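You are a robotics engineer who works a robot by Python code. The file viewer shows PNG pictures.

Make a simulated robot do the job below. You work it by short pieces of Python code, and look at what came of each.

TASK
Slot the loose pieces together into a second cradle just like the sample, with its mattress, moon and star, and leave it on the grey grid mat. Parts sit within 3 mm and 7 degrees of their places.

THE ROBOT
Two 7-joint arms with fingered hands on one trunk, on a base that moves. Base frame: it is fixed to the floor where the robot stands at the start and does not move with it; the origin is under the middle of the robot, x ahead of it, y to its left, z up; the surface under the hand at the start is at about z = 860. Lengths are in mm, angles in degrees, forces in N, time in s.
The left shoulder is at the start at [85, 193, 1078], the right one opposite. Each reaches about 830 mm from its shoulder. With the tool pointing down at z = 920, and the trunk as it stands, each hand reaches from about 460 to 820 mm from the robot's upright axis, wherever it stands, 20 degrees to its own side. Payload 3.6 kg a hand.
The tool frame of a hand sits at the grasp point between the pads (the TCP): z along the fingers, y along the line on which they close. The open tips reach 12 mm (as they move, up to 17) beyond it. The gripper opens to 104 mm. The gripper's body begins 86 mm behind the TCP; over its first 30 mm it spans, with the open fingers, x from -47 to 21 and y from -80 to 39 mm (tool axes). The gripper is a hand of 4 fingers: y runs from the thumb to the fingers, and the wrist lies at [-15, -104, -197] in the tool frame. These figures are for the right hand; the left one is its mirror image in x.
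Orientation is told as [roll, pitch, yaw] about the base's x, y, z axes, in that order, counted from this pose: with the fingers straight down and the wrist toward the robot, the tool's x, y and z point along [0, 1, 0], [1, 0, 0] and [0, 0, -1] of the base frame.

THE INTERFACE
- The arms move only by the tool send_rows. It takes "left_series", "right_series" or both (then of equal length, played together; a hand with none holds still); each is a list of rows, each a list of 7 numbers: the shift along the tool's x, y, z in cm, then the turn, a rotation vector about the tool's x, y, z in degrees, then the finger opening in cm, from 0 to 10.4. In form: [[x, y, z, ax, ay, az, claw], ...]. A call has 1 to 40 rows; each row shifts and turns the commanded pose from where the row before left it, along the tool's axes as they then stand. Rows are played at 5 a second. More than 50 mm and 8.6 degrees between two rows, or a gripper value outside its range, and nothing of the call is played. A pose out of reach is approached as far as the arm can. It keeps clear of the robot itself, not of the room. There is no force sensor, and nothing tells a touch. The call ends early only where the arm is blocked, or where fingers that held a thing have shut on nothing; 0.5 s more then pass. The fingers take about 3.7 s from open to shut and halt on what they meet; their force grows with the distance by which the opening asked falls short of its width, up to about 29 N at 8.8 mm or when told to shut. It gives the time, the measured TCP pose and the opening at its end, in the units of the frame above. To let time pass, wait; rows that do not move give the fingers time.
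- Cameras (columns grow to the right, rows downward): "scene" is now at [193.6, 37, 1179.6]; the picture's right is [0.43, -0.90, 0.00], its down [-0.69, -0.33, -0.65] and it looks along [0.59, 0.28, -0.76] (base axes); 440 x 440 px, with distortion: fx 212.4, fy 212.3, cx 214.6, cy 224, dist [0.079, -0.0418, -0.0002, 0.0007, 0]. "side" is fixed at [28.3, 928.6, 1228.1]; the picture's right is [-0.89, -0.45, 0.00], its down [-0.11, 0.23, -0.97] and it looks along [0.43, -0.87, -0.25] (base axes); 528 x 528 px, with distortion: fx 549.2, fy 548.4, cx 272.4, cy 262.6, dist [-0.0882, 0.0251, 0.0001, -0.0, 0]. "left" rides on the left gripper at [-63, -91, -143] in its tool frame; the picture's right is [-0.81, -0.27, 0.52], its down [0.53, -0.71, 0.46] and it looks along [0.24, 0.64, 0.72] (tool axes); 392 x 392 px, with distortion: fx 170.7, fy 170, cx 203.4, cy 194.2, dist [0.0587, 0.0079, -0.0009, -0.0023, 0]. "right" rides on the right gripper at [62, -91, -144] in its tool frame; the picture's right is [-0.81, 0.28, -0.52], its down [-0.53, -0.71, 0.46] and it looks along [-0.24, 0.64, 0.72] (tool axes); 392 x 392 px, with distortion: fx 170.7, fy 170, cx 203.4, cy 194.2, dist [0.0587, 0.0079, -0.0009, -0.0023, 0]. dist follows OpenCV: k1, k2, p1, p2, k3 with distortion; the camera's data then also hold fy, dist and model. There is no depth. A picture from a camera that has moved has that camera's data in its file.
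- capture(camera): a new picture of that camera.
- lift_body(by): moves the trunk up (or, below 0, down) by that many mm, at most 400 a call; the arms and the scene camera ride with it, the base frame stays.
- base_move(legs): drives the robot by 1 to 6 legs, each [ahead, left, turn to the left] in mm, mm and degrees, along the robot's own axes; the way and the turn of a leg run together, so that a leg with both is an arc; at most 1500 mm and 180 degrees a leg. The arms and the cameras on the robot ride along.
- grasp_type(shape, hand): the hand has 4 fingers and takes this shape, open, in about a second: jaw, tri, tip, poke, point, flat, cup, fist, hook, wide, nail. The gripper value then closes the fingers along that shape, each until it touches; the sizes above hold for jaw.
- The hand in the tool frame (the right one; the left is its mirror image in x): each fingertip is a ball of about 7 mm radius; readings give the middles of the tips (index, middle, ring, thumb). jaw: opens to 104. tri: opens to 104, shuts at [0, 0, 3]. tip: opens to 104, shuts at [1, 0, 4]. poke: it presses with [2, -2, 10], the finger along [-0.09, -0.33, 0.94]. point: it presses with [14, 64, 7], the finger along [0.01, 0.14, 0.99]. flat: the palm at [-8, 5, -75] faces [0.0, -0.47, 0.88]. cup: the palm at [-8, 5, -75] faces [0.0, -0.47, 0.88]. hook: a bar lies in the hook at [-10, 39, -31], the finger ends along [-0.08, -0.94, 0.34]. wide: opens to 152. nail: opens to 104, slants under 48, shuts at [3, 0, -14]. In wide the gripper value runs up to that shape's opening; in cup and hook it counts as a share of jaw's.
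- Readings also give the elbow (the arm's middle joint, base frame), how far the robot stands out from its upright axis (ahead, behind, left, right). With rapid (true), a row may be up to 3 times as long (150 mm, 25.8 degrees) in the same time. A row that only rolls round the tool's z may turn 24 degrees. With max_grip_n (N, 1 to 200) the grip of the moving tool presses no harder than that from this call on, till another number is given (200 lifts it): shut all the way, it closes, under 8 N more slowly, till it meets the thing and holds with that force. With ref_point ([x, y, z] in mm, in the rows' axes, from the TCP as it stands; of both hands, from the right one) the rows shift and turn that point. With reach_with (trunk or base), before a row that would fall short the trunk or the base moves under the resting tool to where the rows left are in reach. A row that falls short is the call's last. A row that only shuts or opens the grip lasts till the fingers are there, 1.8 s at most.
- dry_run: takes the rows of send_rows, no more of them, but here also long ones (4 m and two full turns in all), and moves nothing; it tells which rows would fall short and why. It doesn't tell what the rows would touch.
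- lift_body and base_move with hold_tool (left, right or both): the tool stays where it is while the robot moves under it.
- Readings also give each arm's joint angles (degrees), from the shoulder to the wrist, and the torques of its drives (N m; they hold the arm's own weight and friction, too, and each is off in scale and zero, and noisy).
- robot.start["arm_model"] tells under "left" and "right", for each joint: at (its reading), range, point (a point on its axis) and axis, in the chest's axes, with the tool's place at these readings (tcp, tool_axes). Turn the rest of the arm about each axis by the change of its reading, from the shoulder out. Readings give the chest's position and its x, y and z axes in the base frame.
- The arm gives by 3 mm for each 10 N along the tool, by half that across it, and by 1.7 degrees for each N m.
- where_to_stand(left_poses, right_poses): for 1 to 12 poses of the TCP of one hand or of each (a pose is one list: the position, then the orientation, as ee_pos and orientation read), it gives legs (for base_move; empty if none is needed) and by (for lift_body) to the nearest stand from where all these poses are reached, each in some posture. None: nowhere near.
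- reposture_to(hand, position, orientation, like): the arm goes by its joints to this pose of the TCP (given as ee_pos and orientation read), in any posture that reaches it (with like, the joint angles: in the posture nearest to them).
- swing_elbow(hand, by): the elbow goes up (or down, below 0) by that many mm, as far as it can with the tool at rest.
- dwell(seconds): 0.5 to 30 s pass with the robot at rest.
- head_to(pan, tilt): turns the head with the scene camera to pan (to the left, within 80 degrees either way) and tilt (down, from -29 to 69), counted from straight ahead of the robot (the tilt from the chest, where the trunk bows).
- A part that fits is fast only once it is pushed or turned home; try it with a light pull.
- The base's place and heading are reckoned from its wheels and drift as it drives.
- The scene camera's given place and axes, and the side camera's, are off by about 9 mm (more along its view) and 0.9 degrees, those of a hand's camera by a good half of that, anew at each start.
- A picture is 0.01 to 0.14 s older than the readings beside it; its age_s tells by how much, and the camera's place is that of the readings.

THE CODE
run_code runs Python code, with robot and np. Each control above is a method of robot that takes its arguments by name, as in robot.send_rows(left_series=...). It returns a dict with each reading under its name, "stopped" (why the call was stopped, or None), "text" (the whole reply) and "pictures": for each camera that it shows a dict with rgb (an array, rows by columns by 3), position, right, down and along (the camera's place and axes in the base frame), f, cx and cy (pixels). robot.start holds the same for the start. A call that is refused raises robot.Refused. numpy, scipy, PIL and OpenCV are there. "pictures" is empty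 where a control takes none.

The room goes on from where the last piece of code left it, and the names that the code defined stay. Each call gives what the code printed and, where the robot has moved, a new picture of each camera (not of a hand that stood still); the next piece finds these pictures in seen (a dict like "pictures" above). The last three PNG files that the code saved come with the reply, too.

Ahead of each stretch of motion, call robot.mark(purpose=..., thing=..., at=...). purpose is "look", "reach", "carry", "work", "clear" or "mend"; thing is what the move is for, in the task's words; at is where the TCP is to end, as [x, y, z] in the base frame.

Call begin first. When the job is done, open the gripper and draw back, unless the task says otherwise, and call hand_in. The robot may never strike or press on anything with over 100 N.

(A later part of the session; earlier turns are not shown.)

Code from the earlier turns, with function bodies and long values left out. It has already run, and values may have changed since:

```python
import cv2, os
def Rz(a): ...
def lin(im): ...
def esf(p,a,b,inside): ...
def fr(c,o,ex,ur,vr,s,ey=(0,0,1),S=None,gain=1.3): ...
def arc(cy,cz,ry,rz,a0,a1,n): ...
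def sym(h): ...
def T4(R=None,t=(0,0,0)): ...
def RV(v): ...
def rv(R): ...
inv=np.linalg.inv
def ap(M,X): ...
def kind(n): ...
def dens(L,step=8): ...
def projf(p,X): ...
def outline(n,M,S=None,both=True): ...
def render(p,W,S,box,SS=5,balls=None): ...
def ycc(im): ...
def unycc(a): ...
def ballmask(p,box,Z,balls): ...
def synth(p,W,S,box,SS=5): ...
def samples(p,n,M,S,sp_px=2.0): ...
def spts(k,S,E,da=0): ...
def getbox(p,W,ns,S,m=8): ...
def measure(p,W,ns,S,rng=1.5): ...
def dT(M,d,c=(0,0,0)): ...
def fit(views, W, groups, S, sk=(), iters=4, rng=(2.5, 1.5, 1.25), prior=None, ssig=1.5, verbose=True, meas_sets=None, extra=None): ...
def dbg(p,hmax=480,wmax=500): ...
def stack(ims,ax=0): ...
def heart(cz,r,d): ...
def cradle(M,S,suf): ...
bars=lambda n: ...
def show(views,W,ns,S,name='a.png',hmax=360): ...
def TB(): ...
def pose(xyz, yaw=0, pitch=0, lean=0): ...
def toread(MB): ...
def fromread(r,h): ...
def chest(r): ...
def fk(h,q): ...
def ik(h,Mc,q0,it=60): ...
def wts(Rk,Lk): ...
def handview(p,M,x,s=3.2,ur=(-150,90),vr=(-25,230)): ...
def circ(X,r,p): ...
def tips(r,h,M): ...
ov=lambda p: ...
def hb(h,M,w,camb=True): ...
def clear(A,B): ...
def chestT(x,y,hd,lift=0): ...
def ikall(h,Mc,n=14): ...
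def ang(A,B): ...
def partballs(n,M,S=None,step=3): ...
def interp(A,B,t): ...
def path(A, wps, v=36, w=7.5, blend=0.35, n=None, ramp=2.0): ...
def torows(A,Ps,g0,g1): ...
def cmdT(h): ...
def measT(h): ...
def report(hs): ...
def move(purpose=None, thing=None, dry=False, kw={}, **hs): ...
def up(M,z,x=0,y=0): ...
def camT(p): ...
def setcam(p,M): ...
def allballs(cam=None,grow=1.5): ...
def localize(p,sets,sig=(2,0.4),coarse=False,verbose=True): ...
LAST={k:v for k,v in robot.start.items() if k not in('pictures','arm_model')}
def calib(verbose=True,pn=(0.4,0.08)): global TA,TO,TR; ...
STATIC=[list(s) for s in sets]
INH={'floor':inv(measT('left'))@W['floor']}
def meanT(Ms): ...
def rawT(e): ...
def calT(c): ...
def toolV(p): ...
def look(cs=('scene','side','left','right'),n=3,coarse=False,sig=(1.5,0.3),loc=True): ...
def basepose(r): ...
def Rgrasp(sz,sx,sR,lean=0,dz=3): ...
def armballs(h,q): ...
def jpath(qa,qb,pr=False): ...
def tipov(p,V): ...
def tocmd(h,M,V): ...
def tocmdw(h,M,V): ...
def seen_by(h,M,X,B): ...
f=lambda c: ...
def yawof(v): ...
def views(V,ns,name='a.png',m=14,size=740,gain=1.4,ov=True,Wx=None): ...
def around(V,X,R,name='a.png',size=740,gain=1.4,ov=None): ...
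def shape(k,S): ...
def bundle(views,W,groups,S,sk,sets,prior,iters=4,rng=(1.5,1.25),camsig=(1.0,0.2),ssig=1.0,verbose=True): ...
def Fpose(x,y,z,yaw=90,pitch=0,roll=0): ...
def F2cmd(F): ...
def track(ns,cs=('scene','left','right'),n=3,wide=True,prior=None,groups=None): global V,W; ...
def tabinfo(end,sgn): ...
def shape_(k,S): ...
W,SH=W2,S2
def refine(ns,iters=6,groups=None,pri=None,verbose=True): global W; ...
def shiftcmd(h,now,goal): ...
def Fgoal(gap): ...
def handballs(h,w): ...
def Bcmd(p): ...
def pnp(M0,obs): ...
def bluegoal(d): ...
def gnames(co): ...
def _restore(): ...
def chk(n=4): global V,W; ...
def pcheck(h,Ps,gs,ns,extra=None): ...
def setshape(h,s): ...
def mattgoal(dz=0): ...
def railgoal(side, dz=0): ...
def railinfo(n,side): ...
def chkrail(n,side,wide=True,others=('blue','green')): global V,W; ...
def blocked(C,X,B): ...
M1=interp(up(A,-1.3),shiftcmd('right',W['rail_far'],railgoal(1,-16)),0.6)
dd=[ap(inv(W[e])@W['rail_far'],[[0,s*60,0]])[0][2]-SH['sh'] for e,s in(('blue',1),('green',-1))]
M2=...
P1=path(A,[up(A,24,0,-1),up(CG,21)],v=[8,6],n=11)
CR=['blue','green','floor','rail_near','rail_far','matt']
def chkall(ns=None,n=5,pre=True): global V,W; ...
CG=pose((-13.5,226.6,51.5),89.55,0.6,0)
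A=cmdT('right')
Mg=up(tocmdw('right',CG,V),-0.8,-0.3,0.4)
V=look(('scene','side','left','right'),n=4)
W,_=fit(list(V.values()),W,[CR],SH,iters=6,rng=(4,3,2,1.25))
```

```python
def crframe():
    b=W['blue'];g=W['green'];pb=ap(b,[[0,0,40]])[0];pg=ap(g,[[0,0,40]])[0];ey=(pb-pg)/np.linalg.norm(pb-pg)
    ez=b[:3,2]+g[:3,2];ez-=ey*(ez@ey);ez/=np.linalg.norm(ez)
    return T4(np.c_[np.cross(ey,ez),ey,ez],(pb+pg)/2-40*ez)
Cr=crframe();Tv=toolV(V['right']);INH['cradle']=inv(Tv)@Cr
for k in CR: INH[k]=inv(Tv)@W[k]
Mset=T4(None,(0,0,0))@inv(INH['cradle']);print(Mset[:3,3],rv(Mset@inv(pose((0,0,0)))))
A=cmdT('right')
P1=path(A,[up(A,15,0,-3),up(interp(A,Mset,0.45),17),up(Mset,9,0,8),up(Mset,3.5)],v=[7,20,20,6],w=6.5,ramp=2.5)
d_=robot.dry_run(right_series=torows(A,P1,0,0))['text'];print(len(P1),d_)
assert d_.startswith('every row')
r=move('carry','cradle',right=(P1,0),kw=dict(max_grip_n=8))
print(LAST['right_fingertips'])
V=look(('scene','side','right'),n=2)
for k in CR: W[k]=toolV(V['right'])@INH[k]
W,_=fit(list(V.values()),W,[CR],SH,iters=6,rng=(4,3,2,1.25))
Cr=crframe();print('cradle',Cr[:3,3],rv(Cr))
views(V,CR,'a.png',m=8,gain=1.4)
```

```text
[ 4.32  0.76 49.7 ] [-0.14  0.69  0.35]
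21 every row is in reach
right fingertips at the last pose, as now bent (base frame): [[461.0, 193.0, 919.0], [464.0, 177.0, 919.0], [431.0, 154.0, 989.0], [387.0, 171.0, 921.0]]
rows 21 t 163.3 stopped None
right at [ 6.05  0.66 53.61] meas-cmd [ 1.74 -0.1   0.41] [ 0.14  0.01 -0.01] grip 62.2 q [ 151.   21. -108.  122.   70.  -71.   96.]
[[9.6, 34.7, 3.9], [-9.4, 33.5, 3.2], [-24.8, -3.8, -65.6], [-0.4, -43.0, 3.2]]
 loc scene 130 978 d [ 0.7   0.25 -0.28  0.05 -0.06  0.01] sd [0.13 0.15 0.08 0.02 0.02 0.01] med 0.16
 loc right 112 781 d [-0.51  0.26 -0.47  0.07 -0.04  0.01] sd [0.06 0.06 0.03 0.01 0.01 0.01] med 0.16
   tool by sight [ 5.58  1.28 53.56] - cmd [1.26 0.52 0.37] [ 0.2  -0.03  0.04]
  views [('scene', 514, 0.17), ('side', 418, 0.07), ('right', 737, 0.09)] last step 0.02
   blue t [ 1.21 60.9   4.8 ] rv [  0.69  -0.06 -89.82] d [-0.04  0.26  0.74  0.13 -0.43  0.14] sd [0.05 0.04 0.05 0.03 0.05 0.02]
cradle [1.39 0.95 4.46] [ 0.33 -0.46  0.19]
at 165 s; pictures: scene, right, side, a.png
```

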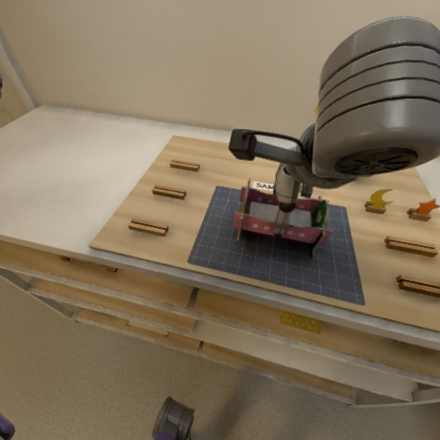

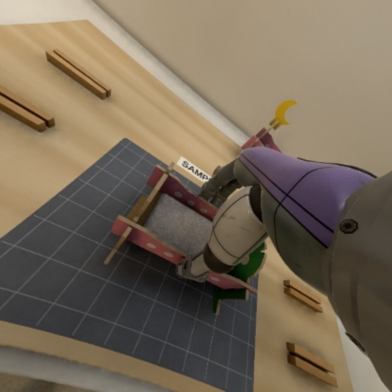

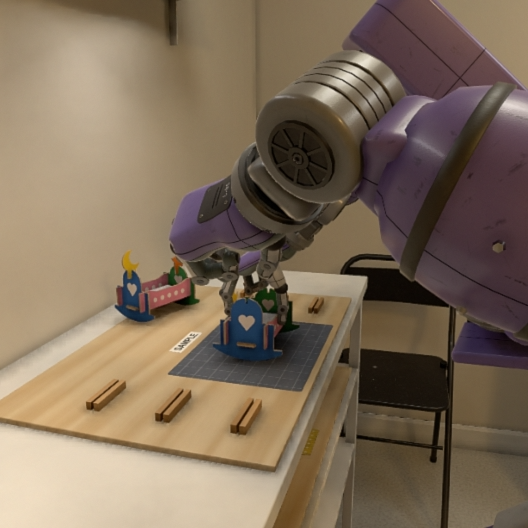

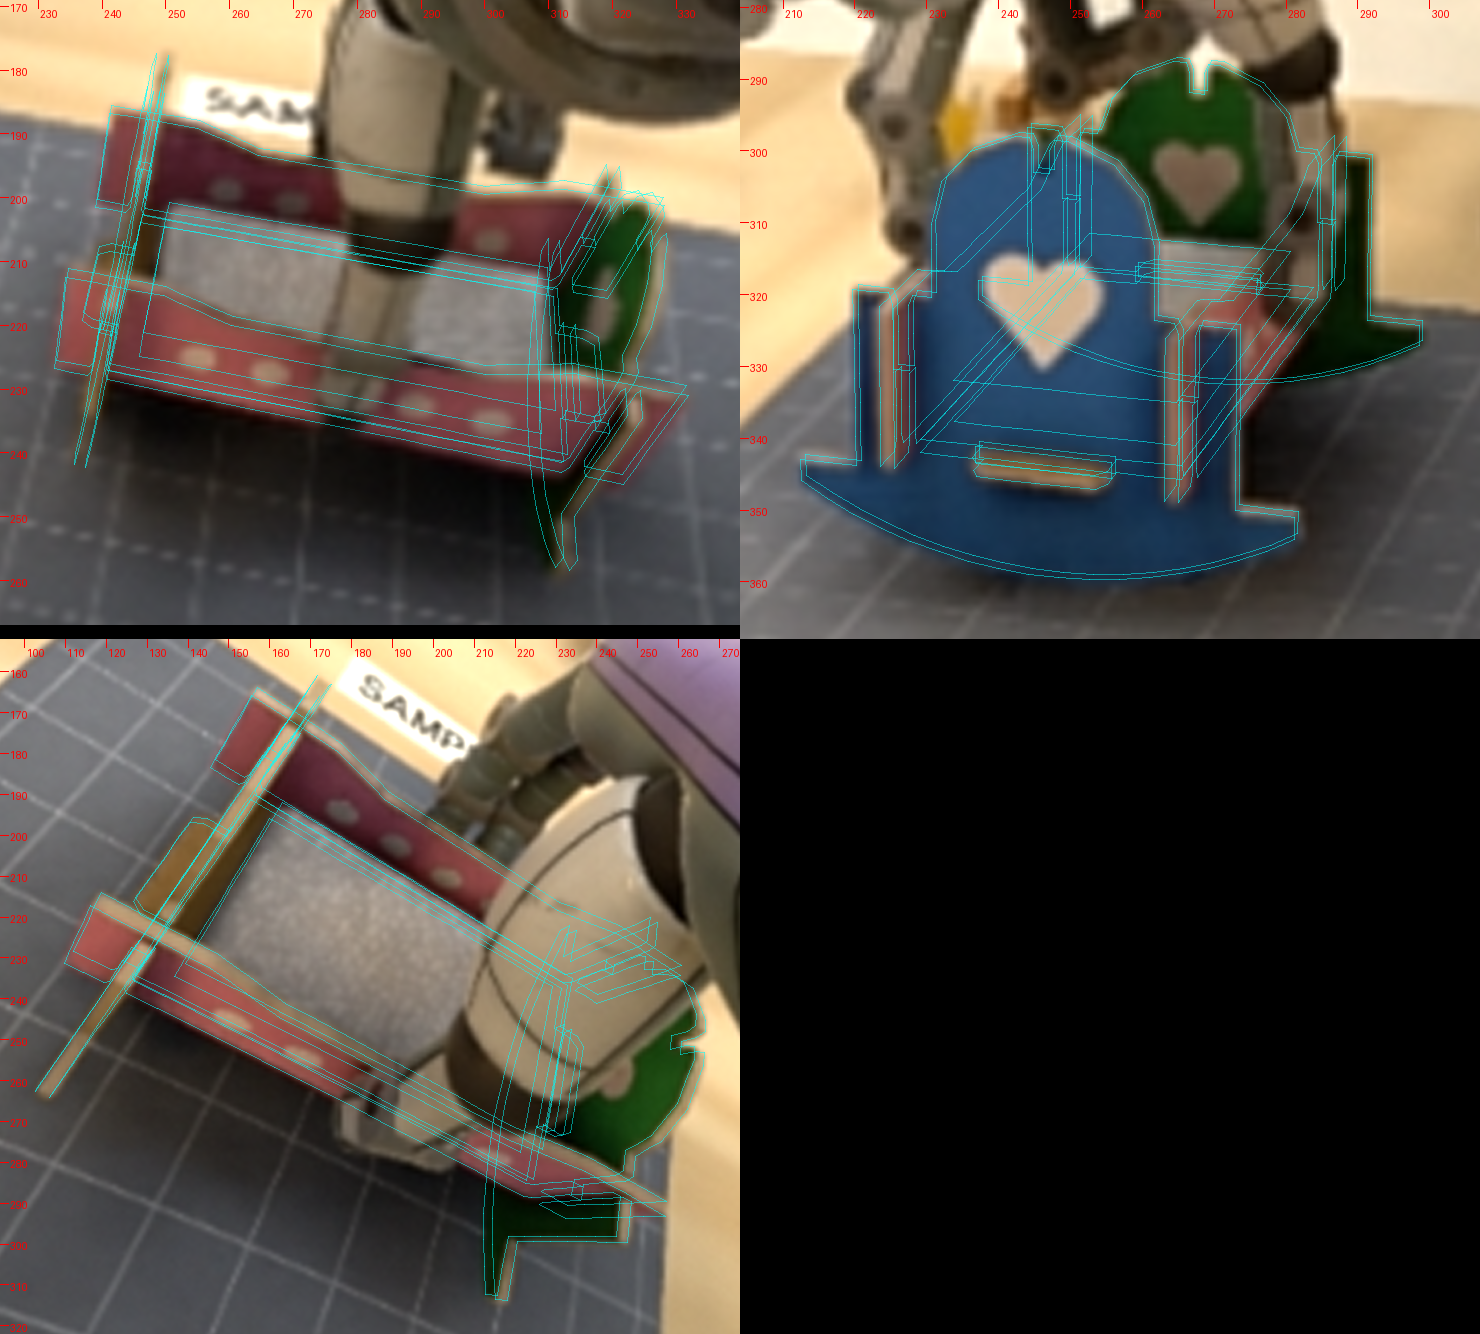

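```python
A=cmdT('right');Mg=up(T4(RV([-0.3,0.4,0])@A[:3,:3],A[:3,3]),-5.2)
r=move('carry','cradle',right=([interp(A,Mg,t_) for t_ in(.35,.7,.9,1)],0),kw=dict(max_grip_n=8))
r=move('clear','cradle',right=([Mg],88))
for k in CR: W[k]=up(W[k],-3.8)
V=look(('scene','side','left','right'),n=4)
W,_=fit(list(V.values()),W,[CR],SH,iters=6,rng=(4,3,2,1.25))
chkall()
def crinfo(ns=None):
    Cr=crframe();N=cradle(Cr,SH,'');print('cradle',Cr[:3,3],rv(Cr))
    for k in ns or CR:
        Dm=inv(Cr)@W[k];Nm=inv(Cr)@N[k]
        Rs=[np.eye(3)] if k=='moon' else[np.eye(3),RV([180,0,0]),RV([0,0,180])]
        e=min((rv(Dm[:3,:3]@R_@Nm[:3,:3].T) for R_ in Rs),key=np.linalg.norm)
        print('  ',k,'off',Dm[:3,3]-Nm[:3,3],'turn',e)
crinfo();print(LAST['right_fingertips'],tips(LAST,'right',toolV(V['right'])))
views(V,CR,'a.png',m=8,gain=1.4,ov=False)
```

```text
rows 4 t 166.5 stopped None
right at [ 6.1   1.47 50.01] meas-cmd [1.79 0.71 2.01] [ 0.33  0.01 -0.01] grip 62.6 q [ 150.   21. -108.  122.   69.  -71.   96.]
rows 1 t 167.9 stopped None
right at [ 6.84  2.14 49.11] meas-cmd [2.53 1.38 1.11] [ 0.33  0.11 -0.01] grip 88.2 q [ 150.   21. -108.  122.   69.  -71.   96.]
 loc scene 127 1188 d [ 0.75  0.23 -0.29  0.05 -0.07  0.  ] sd [0.13 0.14 0.07 0.02 0.02 0.01] med 0.16
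 loc left 95 981 d [ 1.07  0.58  0.09 -0.   -0.15  0.08] sd [0.25 0.28 0.19 0.03 0.03 0.02] med 0.16
   tool by sight [-90.71 339.14 230.55] - cmd [-0.71 -0.86  0.55] [ 0.06 -0.24 -0.1 ]
 loc right 112 891 d [ 0.01  2.3  -0.01  0.16 -0.04  0.01] sd [0.06 0.05 0.03 0.01 0.01 0.01] med 0.24
   tool by sight [ 5.56  1.25 48.19] - cmd [1.24 0.49 0.19] [ 0.41 -0.    0.08]
  views [('scene', 544, 0.09), ('side', 438, 0.09), ('left', 319, 0.08), ('right', 694, 0.08)] last step 0.01
   blue t [ 0.77 60.43  0.18] rv [  0.01   0.03 -89.79] d [-0.44 -0.47 -0.82 -0.37  0.49  0.03] sd [0.05 0.04 0.05 0.03 0.05 0.02]
 loc scene 128 1188 d [ 0.75  0.23 -0.29  0.05 -0.07  0.  ] sd [0.13 0.14 0.07 0.02 0.02 0.01] med 0.16
 loc left 96 980 d [ 1.12  0.53  0.05 -0.   -0.16  0.08] sd [0.25 0.27 0.19 0.03 0.03 0.02] med 0.16
   tool by sight [-90.72 339.12 230.61] - cmd [-0.72 -0.88  0.61] [ 0.07 -0.23 -0.1 ]
 loc right 112 893 d [ 0.02  2.3  -0.02  0.16 -0.04  0.01] sd [0.06 0.05 0.03 0.01 0.01 0.01] med 0.22
   tool by sight [ 5.55  1.25 48.2 ] - cmd [1.23 0.49 0.2 ] [0.41 0.   0.08]
   [('scene', 128, 542, 0.08), ('side', 103, 438, 0.07), ('left', 97, 324, 0.08), ('right', 112, 742, 0.08)] last 0.01
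   blue t [ 0.45 60.82  0.24] rv [  0.04   0.32 -89.53] d [-0.09  0.15  0.08  0.08  0.03  0.09] sd [0.15 0.06 0.07 0.04 0.13 0.05]
   green t [  0.54 -59.38  -0.01] rv [ -0.17   0.43 -89.88] d [-0.26  0.03  0.02 -0.02  0.12 -0.06] sd [0.16 0.21 0.13 0.16 0.17 0.19]
   floor t [ 0.78  0.71 26.64] rv [ -0.08 -89.75   0.35] d [ 0.07  0.03  0.14 -0.04 -0.06 -0.06] sd [0.37 0.12 0.37 0.3  0.44 0.33]
   rail_near t [-30.89   0.3   25.3 ] rv [-0.17  0.35  0.06] d [-0.01 -0.04 -0.   -0.    0.08 -0.  ] sd [0.06 0.09 0.13 0.14 0.09 0.06]
   rail_far t [32.67  0.7  25.79] rv [-0.44 -0.29 -0.05] d [-0.14 -0.01  0.15 -0.14  0.06 -0.06] sd [0.25 0.11 0.3  0.23 0.32 0.19]
   matt t [-0.1   0.12 34.51] rv [  0.63 -89.19   0.47] d [-0.09 -0.07  0.12  0.05  0.04  0.07] sd [0.23 0.08 0.25 0.25 0.43 0.22]
  rail mouth in blue [  0.15   0.42 -36.57] rail up-axis tilt (x,y) [-0.4   0.18] yaw -0.4
  rail mouth in green [  0.19   0.37 -36.08] rail up-axis tilt (x,y) [-0.34 -0.03] yaw -0.1
  rail mouth in blue [  0.28   0.3  -36.16] rail up-axis tilt (x,y) [-0.67 -0.47] yaw -0.5
  rail mouth in green [ -0.08  -0.01 -34.88] rail up-axis tilt (x,y) [-0.61 -0.68] yaw -0.2
cradle [0.5  0.66 0.11] [0.12 0.28 0.11]
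   blue off [0.07 0.15 0.  ] turn [ 0.12 -0.1   0.36]
   green off [-0.07 -0.03  0.  ] turn [0.05 0.1  0.01]
   floor off [0.15 0.1  0.13] turn [-0.39 -0.04  0.06]
   rail_near off [ 0.39 -0.25 -0.96] turn [-0.29  0.07 -0.05]
   rail_far off [ 0.15  0.03 -0.16] turn [-0.56 -0.58 -0.17]
   matt off [-0.76 -0.47  1.64] turn [-0.01  0.52  0.59]
[[9.0, 51.0, 4.3], [-8.9, 51.6, 4.5], [-24.5, -7.2, -55.9], [0.2, -51.8, 3.3]] [[ 56.4   10.64  42.8 ]
 [ 57.13  -7.25  42.6 ]
 [ -0.31 -23.27 104.18]
 [-46.29   1.07  45.9 ]]
at 168 s; pictures: scene, right, side, a.png
```

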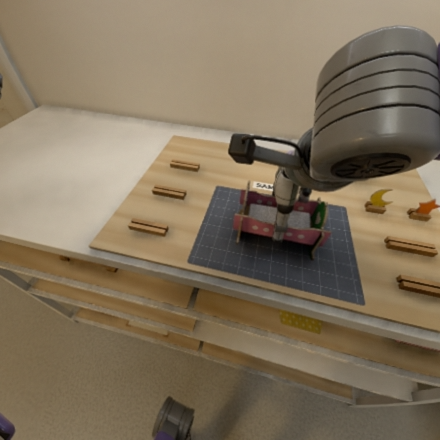

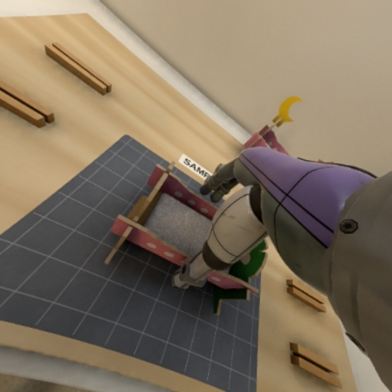

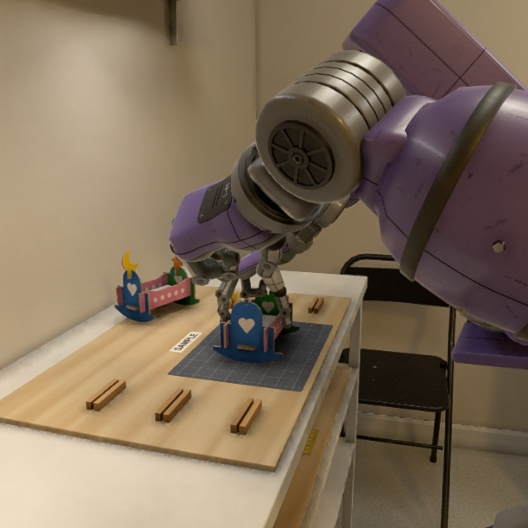

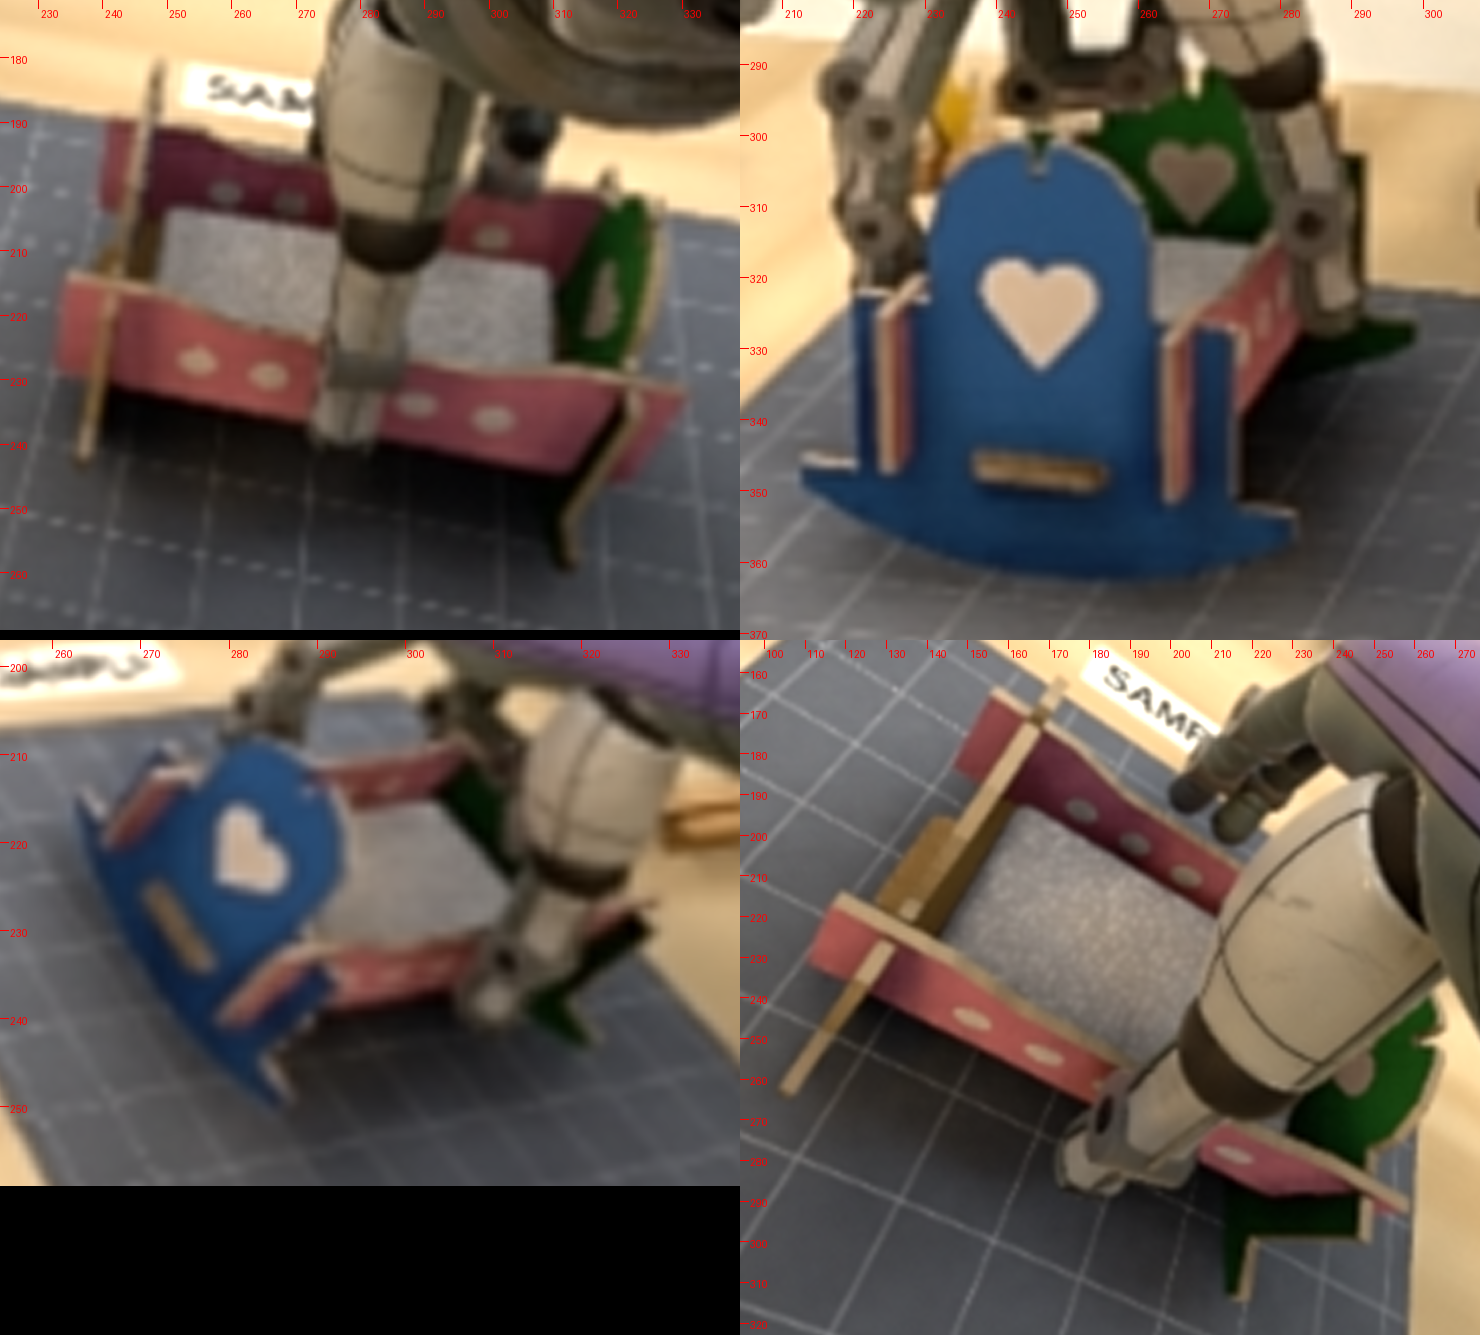

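```python
Nn=cradle(crframe(),SH,'')
def margin(n,y,z): return cv2.pointPolygonTest(shape(kind(n),SH)[1][0].astype(np.float32),(float(y),float(z)),True)
best={}
for n,e in(('moon','blue'),('star','green')):
    EB=ap(inv(Nn[n]),partballs(e,W[e],step=1.5)[:,:3]);EB=EB[EB[:,2]>5]
    L_=[]
    for ln in range(-30,11,5):
        u=np.array([np.cos(np.radians(ln)),-np.sin(np.radians(ln))])
        for y_ in np.arange(-3,12,1.):
            for z_ in np.arange(19,36,1.):
                pts_=[np.array([y_,z_])+u*9,np.array([y_,z_])-u*9,np.array([y_,z_])]
                m_=min(margin(n,*p_) for p_ in pts_)
                if m_<2.5: continue
                c_=min(np.sqrt((EB[:,0]-sx_)**2+np.maximum(0,np.abs(EB[:,1]-p_[0])-1.5)**2+(EB[:,2]-p_[1])**2).min()-7.5 for p_,sx_ in zip(pts_,(8,8,-8)))
                L_.append((round(min(m_,c_+3.5),2),ln,y_,z_,round(m_,1),round(c_,1)))
    L_.sort(reverse=True)
    for ln in range(-30,11,5): print(n,next(([float(x) for x in a] for a in L_ if a[1]==ln),None))
Cs_=T4(Rz(yawof(W['moon_s'])) if False else W['rail_near_s'][:3,:3],(W['blue_s'][:3,3]+W['green_s'][:3,3])/2)
for k in('blue_s','green_s','moon_s','star_s','matt_s','floor_s'): Dm=inv(Cs_)@W[k];print(k,Dm[:3,3],rv(Dm))
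```

```text
moon [3.93, -30.0, 8.0, 28.0, 3.9, 0.8]
moon [3.68, -25.0, 7.0, 27.0, 3.7, 0.5]
moon [4.02, -20.0, 1.0, 24.0, 4.0, 0.8]
moon [3.76, -15.0, 1.0, 23.0, 4.3, 0.3]
moon [3.67, -10.0, 3.0, 23.0, 3.7, 0.2]
moon [3.12, -5.0, 4.0, 23.0, 3.1, 0.3]
moon [2.98, 0.0, 3.0, 22.0, 3.0, -0.5]
moon [2.02, 5.0, -3.0, 21.0, 2.8, -1.5]
moon [1.13, 10.0, -3.0, 20.0, 2.7, -2.4]
star [3.96, -30.0, 2.0, 27.0, 4.0, 0.9]
star [3.75, -25.0, 2.0, 28.0, 3.8, 2.5]
star [3.38, -20.0, 2.0, 29.0, 3.4, 4.2]
star [3.54, -15.0, 2.0, 30.0, 3.5, 5.8]
star [3.5, -10.0, 1.0, 31.0, 3.5, 7.9]
star [4.02, -5.0, 1.0, 31.0, 4.0, 8.1]
star [4.24, 0.0, 0.0, 32.0, 4.2, 9.1]
star [4.02, 5.0, -1.0, 31.0, 4.0, 8.1]
star [3.5, 10.0, -1.0, 31.0, 3.5, 8.0]
blue_s [-0.1  59.86 -0.  ] [-0.8  -0.8  90.02]
green_s [  0.1  -59.86   0.  ] [-0.63 -0.91 90.12]
moon_s [-0.89 60.01 83.38] [ 0.44 -1.38 -0.48]
star_s [ -0.52 -60.1   65.13] [ 0.18 -1.19  0.1 ]
matt_s [-0.74 -0.02 34.14] [  0.27 -90.94   0.04]
floor_s [-0.94  0.64 26.24] [  0.29 -90.98  -0.03]
at 168 s; pictures: none, as the robot has not moved
```

```python
def pinch(y,z,ln,pt=4):
    M=pose((0,y,z),0,pt,ln);return M@T4(None,(0,1.2,-3.7))
GM=pinch(2,23.2,-14)
A=cmdT('right');Mh=up(W['moon']@GM,40,-0.8,0.3)
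P1=path(A,[up(A,52,-1),pose((70,-100,108),0,3,-8),up(Mh,12,-4,10),Mh],v=[18,30,26,10],w=7.5,n=14)
gs=[88,88]+[20]*(len(P1)-2)
pcheck('right',P1,np.maximum(20,88-np.maximum(0,np.arange(len(P1))-1)*5.6),['blue','green','rail_near','rail_far','moon','star','blue_s','green_s','star_s','rail_near_s'])
pcheck('right',[W['moon']@GM],[14],['moon','star','sbar_moonn','sbar_moonf','blue_s','green_s','star_s','rail_near_s'])
```

```text
[ 4.  1. 52.] [131.  23. -89. 122.  62. -89.  88.] e0.0 m22 {'green': 22.2, 'rail_near': 5.5, 'rail_far': 13.8}
[ 4.  1. 66.] [133.  23. -88. 122.  64. -89.  88.] e0.0 m22 {'rail_near': 9.8, 'rail_far': 14.1}
[ 4.  1. 84.] [135.  23. -87. 121.  67. -90.  87.] e0.0 m23 {'rail_near': 20.8, 'rail_far': 20.9}
[ 8. -7. 97.] [136.  25. -85. 120.  68. -90.  85.] e0.0 m24 {}
[ 21. -26. 102.] [134.  29. -83. 120.  67. -88.  81.] e0.0 m24 {}
[ 37. -50. 104.] [130.  33. -80. 119.  66. -86.  76.] e0.0 m25 {'green': 12.4}
[ 53. -75. 106.] [127.  38. -77. 117.  65. -83.  71.] e0.0 m27 {'green': 18.2}
[ 68. -99. 105.] [123.  41. -74. 115.  64. -80.  66.] e0.0 m29 {}
[  80. -122.   99.] [120.  44. -71. 113.  64. -77.  61.] e0.0 m31 {}
[  90. -144.   90.] [116.  47. -68. 111.  64. -74.  56.] e0.0 m33 {}
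[ 100. -165.   82.] [112.  49. -66. 109.  65. -71.  52.] e0.0 m35 {'moon': 23.5}
[ 105. -177.   74.] [110.  50. -64. 107.  65. -69.  49.] e0.0 m37 {'moon': 18.4}
[ 107. -182.   68.] [109.  50. -64. 106.  65. -68.  48.] e0.0 m38 {'moon': 14.4}
[ 108. -184.   66.] [109.  50. -64. 106.  65. -68.  48.] e0.0 m38 {'moon': 10.6}
[ 109. -184.   26.] [107.  51. -69. 106.  62. -62.  49.] e0.0 m38 {'moon': 4.1, 'star': 22.8, 'sbar_moonn': 3.8, 'sbar_moonf': 3.8}
at 168 s; pictures: none, as the robot has not moved
```

```python
gs=[88,88,88]+[20]*(len(P1)-3)
r=move('reach','moon',right=(P1,gs))
V=look(('scene','side','left','right'),n=5)
refine(['moon','star'])
refine(CR,pri={'matt':[1,1,.7,.5,.5,1],'floor':[.7,.7,.7,.5,.5,.5]},verbose=False);crinfo()
print(LAST['right_fingertips']);tp=tips(LAST,'right',toolV(V['right']));print('in moon',ap(inv(W['moon']),tp))
views(V,['moon'],'a.png',m=14,gain=1.3)
```

```text
rows 14 t 170.9 stopped None
right at [ 109.33 -186.08   66.01] meas-cmd [ 1.56 -2.53 -0.32] [-0.02 -0.02 -0.09] grip 20.2 q [ 141.   52. -105.  106.   76.  -48.   56.]
 loc scene 148 1962 d [ 0.61  0.17 -0.26  0.03 -0.06  0.  ] sd [0.11 0.1  0.07 0.01 0.01 0.  ] med 0.17
 loc left 111 1176 d [ 0.67  0.02  0.08 -0.04 -0.04 -0.05] sd [0.21 0.25 0.18 0.03 0.02 0.02] med 0.15
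   tool by sight [-90.44 339.   230.9 ] - cmd [-0.44 -1.    0.9 ] [ 0.1  -0.15 -0.1 ]
 loc right 57 1239 d [-0.78 -1.57 -0.29 -0.18 -0.07 -0.02] sd [0.12 0.1  0.03 0.02 0.03 0.01] med 0.20
   tool by sight [ 109.48 -184.73   66.58] - cmd [ 1.71 -1.19  0.25] [-0.03  0.17 -0.09]
   [('scene', 148, 95, 0.07), ('side', 110, 65, 0.08), ('left', 112, 53, 0.09), ('right', 57, 46, 0.06)] last 0.04
   moon t [ 107.   -184.32   -0.54] rv [ 0.77  0.44 -0.85] d [-0.84  0.9  -0.01  1.35  0.92 -0.84] sd [0.31 0.45 0.26 0.79 0.46 0.75]
   star t [ 107.4  -259.75   -0.49] rv [0.01 0.14 0.62] d [-0.23  0.24  0.07  0.13 -0.11  0.29] sd [0.43 0.42 0.33 0.76 0.92 0.54]
cradle [0.86 0.48 0.21] [0.01 0.01 0.28]
   blue off [-0.1   0.19  0.  ] turn [ 0.07  0.15 -0.01]
   green off [ 0.1  -0.23  0.  ] turn [-0.13 -0.15  0.1 ]
   floor off [-0.09  0.37 -0.01] turn [-0.16  0.25 -0.21]
   rail_near off [-0.09 -0.08 -0.86] turn [-0.05  0.94 -0.3 ]
   rail_far off [ 0.02 -0.04 -0.96] turn [ 0.01  0.15 -0.16]
   matt off [-1.24 -0.34  1.55] turn [0.08 0.78 0.47]
[[8.8, 17.4, 4.5], [-8.8, 16.0, 3.2], [-24.9, -7.1, -55.5], [-0.1, -18.6, 2.8]]
in moon [[ 19.27  10.61  65.86]
 [ 18.37  -6.87  63.18]
 [ -8.79 -35.81 114.79]
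 [-16.43   0.99  62.51]]
at 171 s; pictures: scene, right, side, a.png
```

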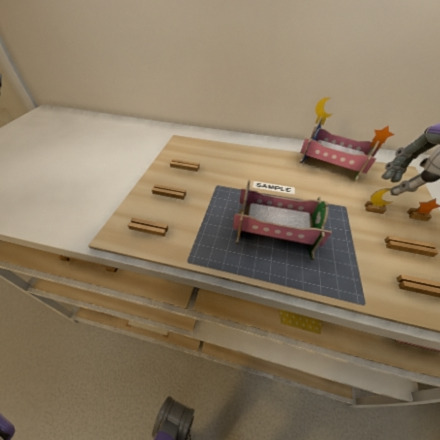

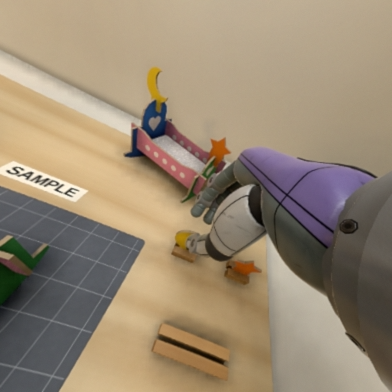

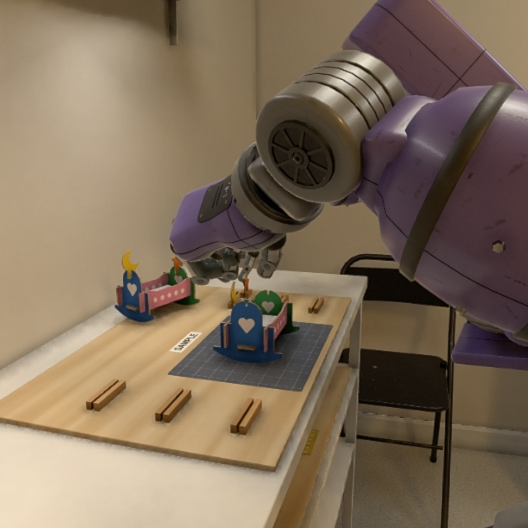

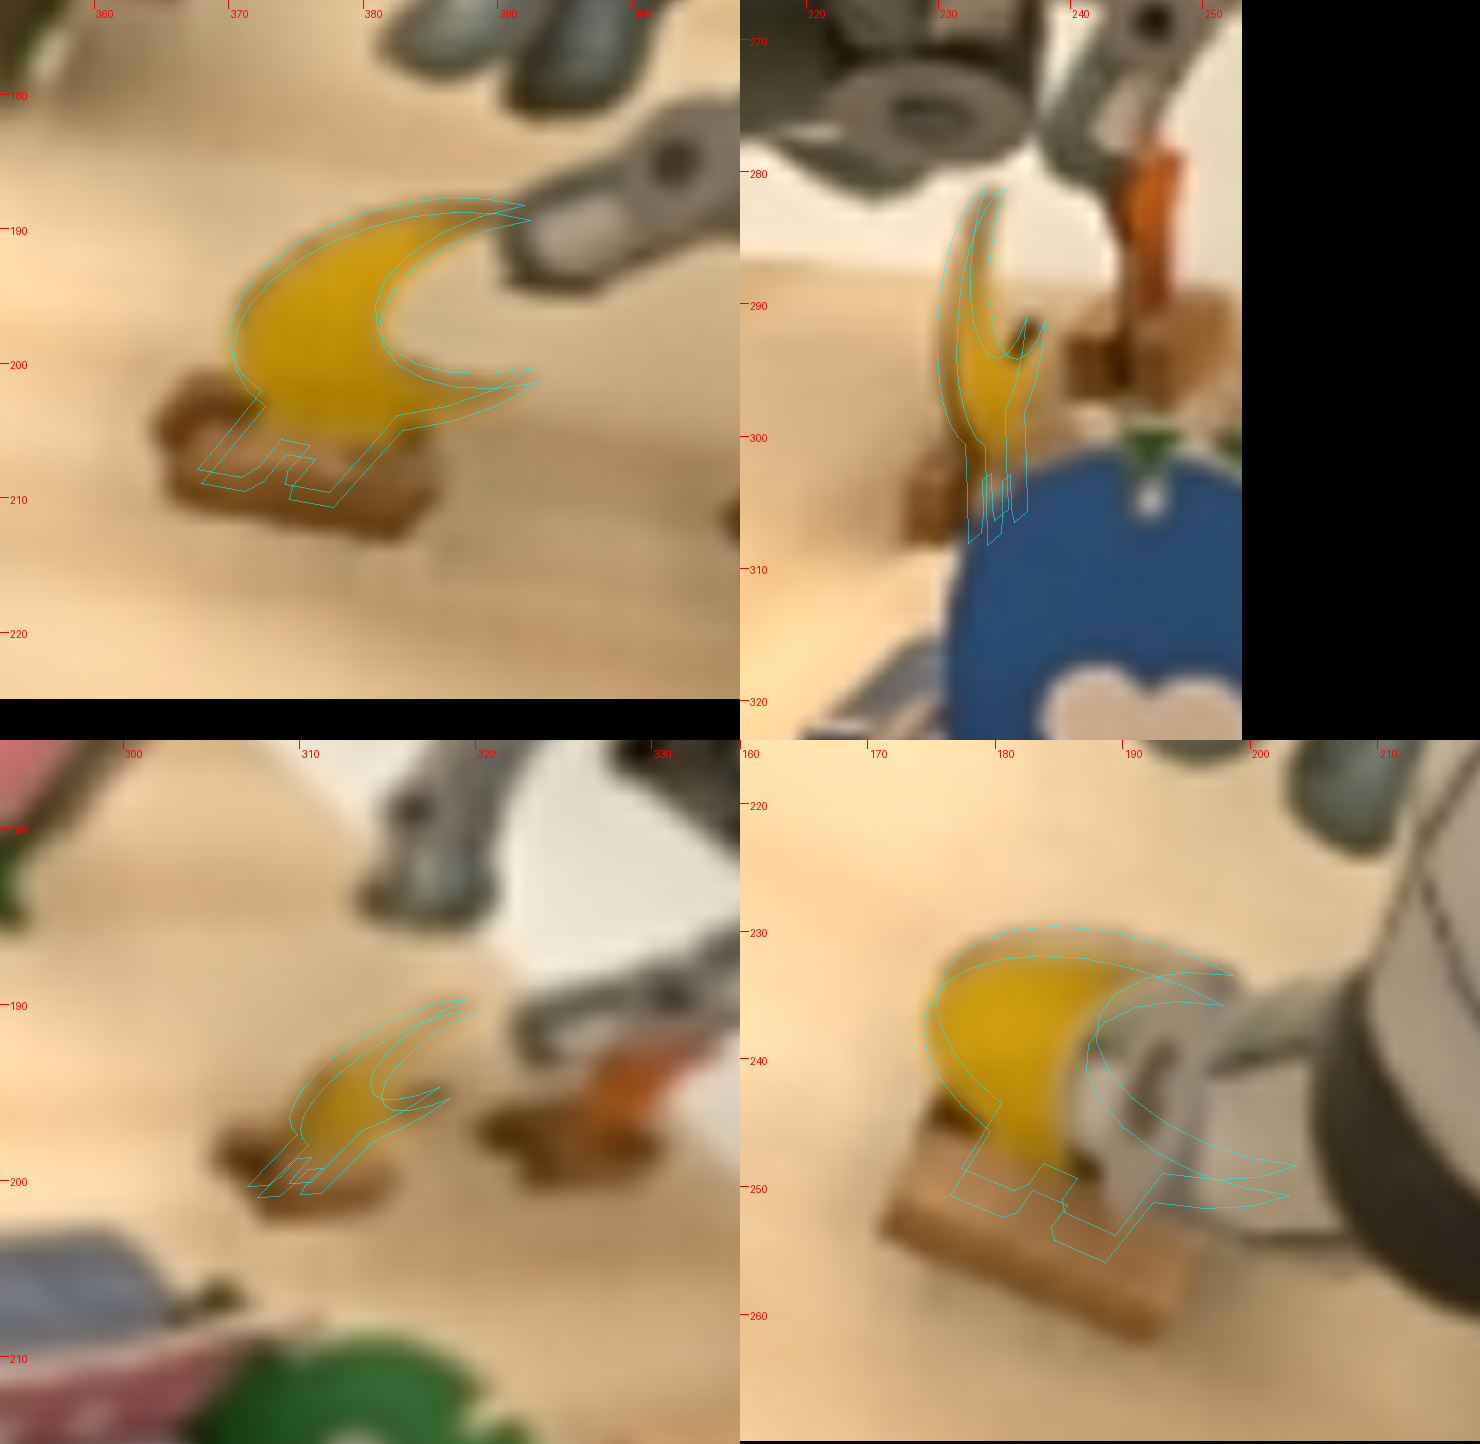

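```python
W['moon']=T4(None,(107.4,-184.85,-0.5))
A=cmdT('right');Mg=up(tocmdw('right',W['moon']@GM,V),-0.6,-0.3,0)
r=move('reach','moon',right=(path(A,[Mg],n=5),14))
V=look(('scene','right'),n=4)
tp=ap(inv(W['moon'])@toolV(V['right']),[[8.9,5.5,4.2],[-8.8,5.5,4.3],[0,-8.3,3.1]]);mg_=[margin('moon',*p_[1:]) for p_ in tp];print('expected tips',tp,mg_)
if min(mg_)>2.8 and abs(tp[:2,0].mean()+tp[2,0])<3 and tp[2,2]>22:
    r=move('reach','moon',right=([Mg],0),kw=dict(max_grip_n=5))
    for s in STATIC:
        if 'moon' in s: s.remove('moon')
    V=look(('scene','side','left','right'),n=4)
    refine(['moon'],pri={'moon':[.5,.7,.7,1.5,1.5,1.5]})
    print(LAST['right_fingertips']);tp=tips(LAST,'right',toolV(V['right']));print('in moon',ap(inv(W['moon']),tp))
views(V,['moon'],'a.png',m=14,gain=1.3)
```

```text
rows 5 t 172.2 stopped None
right at [ 107.17 -184.04   26.51] meas-cmd [ 0.75 -1.24  0.7 ] [ 0.35 -0.18 -0.18] grip 13.2 q [ 136.   52. -106.  106.   70.  -44.   59.]
 loc scene 147 1867 d [ 0.79  0.21 -0.3   0.03 -0.07  0.  ] sd [0.11 0.1  0.07 0.01 0.01 0.  ] med 0.17
 loc right 50 1437 d [-0.76 -0.65  0.32 -0.09  0.03 -0.06] sd [0.09 0.07 0.03 0.02 0.02 0.01] med 0.22
   tool by sight [ 107.43 -183.34   26.33] - cmd [ 1.01 -0.53  0.52] [ 0.27 -0.1  -0.18]
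expected tips [[ 5.68 11.16 25.36]
 [ 5.96 -5.97 20.9 ]
 [-8.03  2.3  23.24]] [5.879326228479115, 4.249440964719959, 5.443191319604376]
rows 1 t 173.5 stopped None
right at [ 107.41 -183.88   26.91] meas-cmd [ 0.98 -1.08  1.1 ] [ 0.35 -0.18 -0.18] grip 0.0 q [ 136.   52. -106.  106.   70.  -44.   59.]
 loc scene 150 1855 d [ 0.72  0.16 -0.26  0.03 -0.06  0.  ] sd [0.11 0.1  0.07 0.01 0.01 0.  ] med 0.16
 loc left 113 1083 d [ 1.    0.65  0.24 -0.01 -0.11  0.15] sd [0.22 0.25 0.18 0.03 0.02 0.02] med 0.18
   tool by sight [-90.71 338.97 230.39] - cmd [-0.71 -1.03  0.39] [ 0.07 -0.25 -0.08]
 loc right 50 1419 d [-0.83 -0.52  0.36 -0.08  0.05 -0.06] sd [0.09 0.07 0.03 0.02 0.02 0.01] med 0.22
   tool by sight [ 107.65 -183.2    26.64] - cmd [ 1.22 -0.4   0.83] [ 0.26 -0.12 -0.19]
   [('scene', 150, 7, 0.08), ('side', 110, 14, 0.09), ('left', 112, 5, 0.06), ('right', 50, 18, 0.09)] last 0.11
   moon t [ 107.37 -184.86   -0.59] rv [-0.08 -0.45 -0.28] d [-0.03 -0.01 -0.09 -0.08 -0.45 -0.28] sd [0.34 0.51 0.43 0.89 0.5  1.05]
[[8.7, 6.5, 4.9], [-8.1, 6.4, 4.3], [-25.2, -7.6, -59.1], [0.1, -7.4, 2.9]]
in moon [[  7.23  11.44  24.76]
 [  7.41  -4.98  21.16]
 [-10.15 -37.38  77.28]
 [ -6.6    2.58  23.66]]
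at 174 s; pictures: scene, right, side, a.png
```

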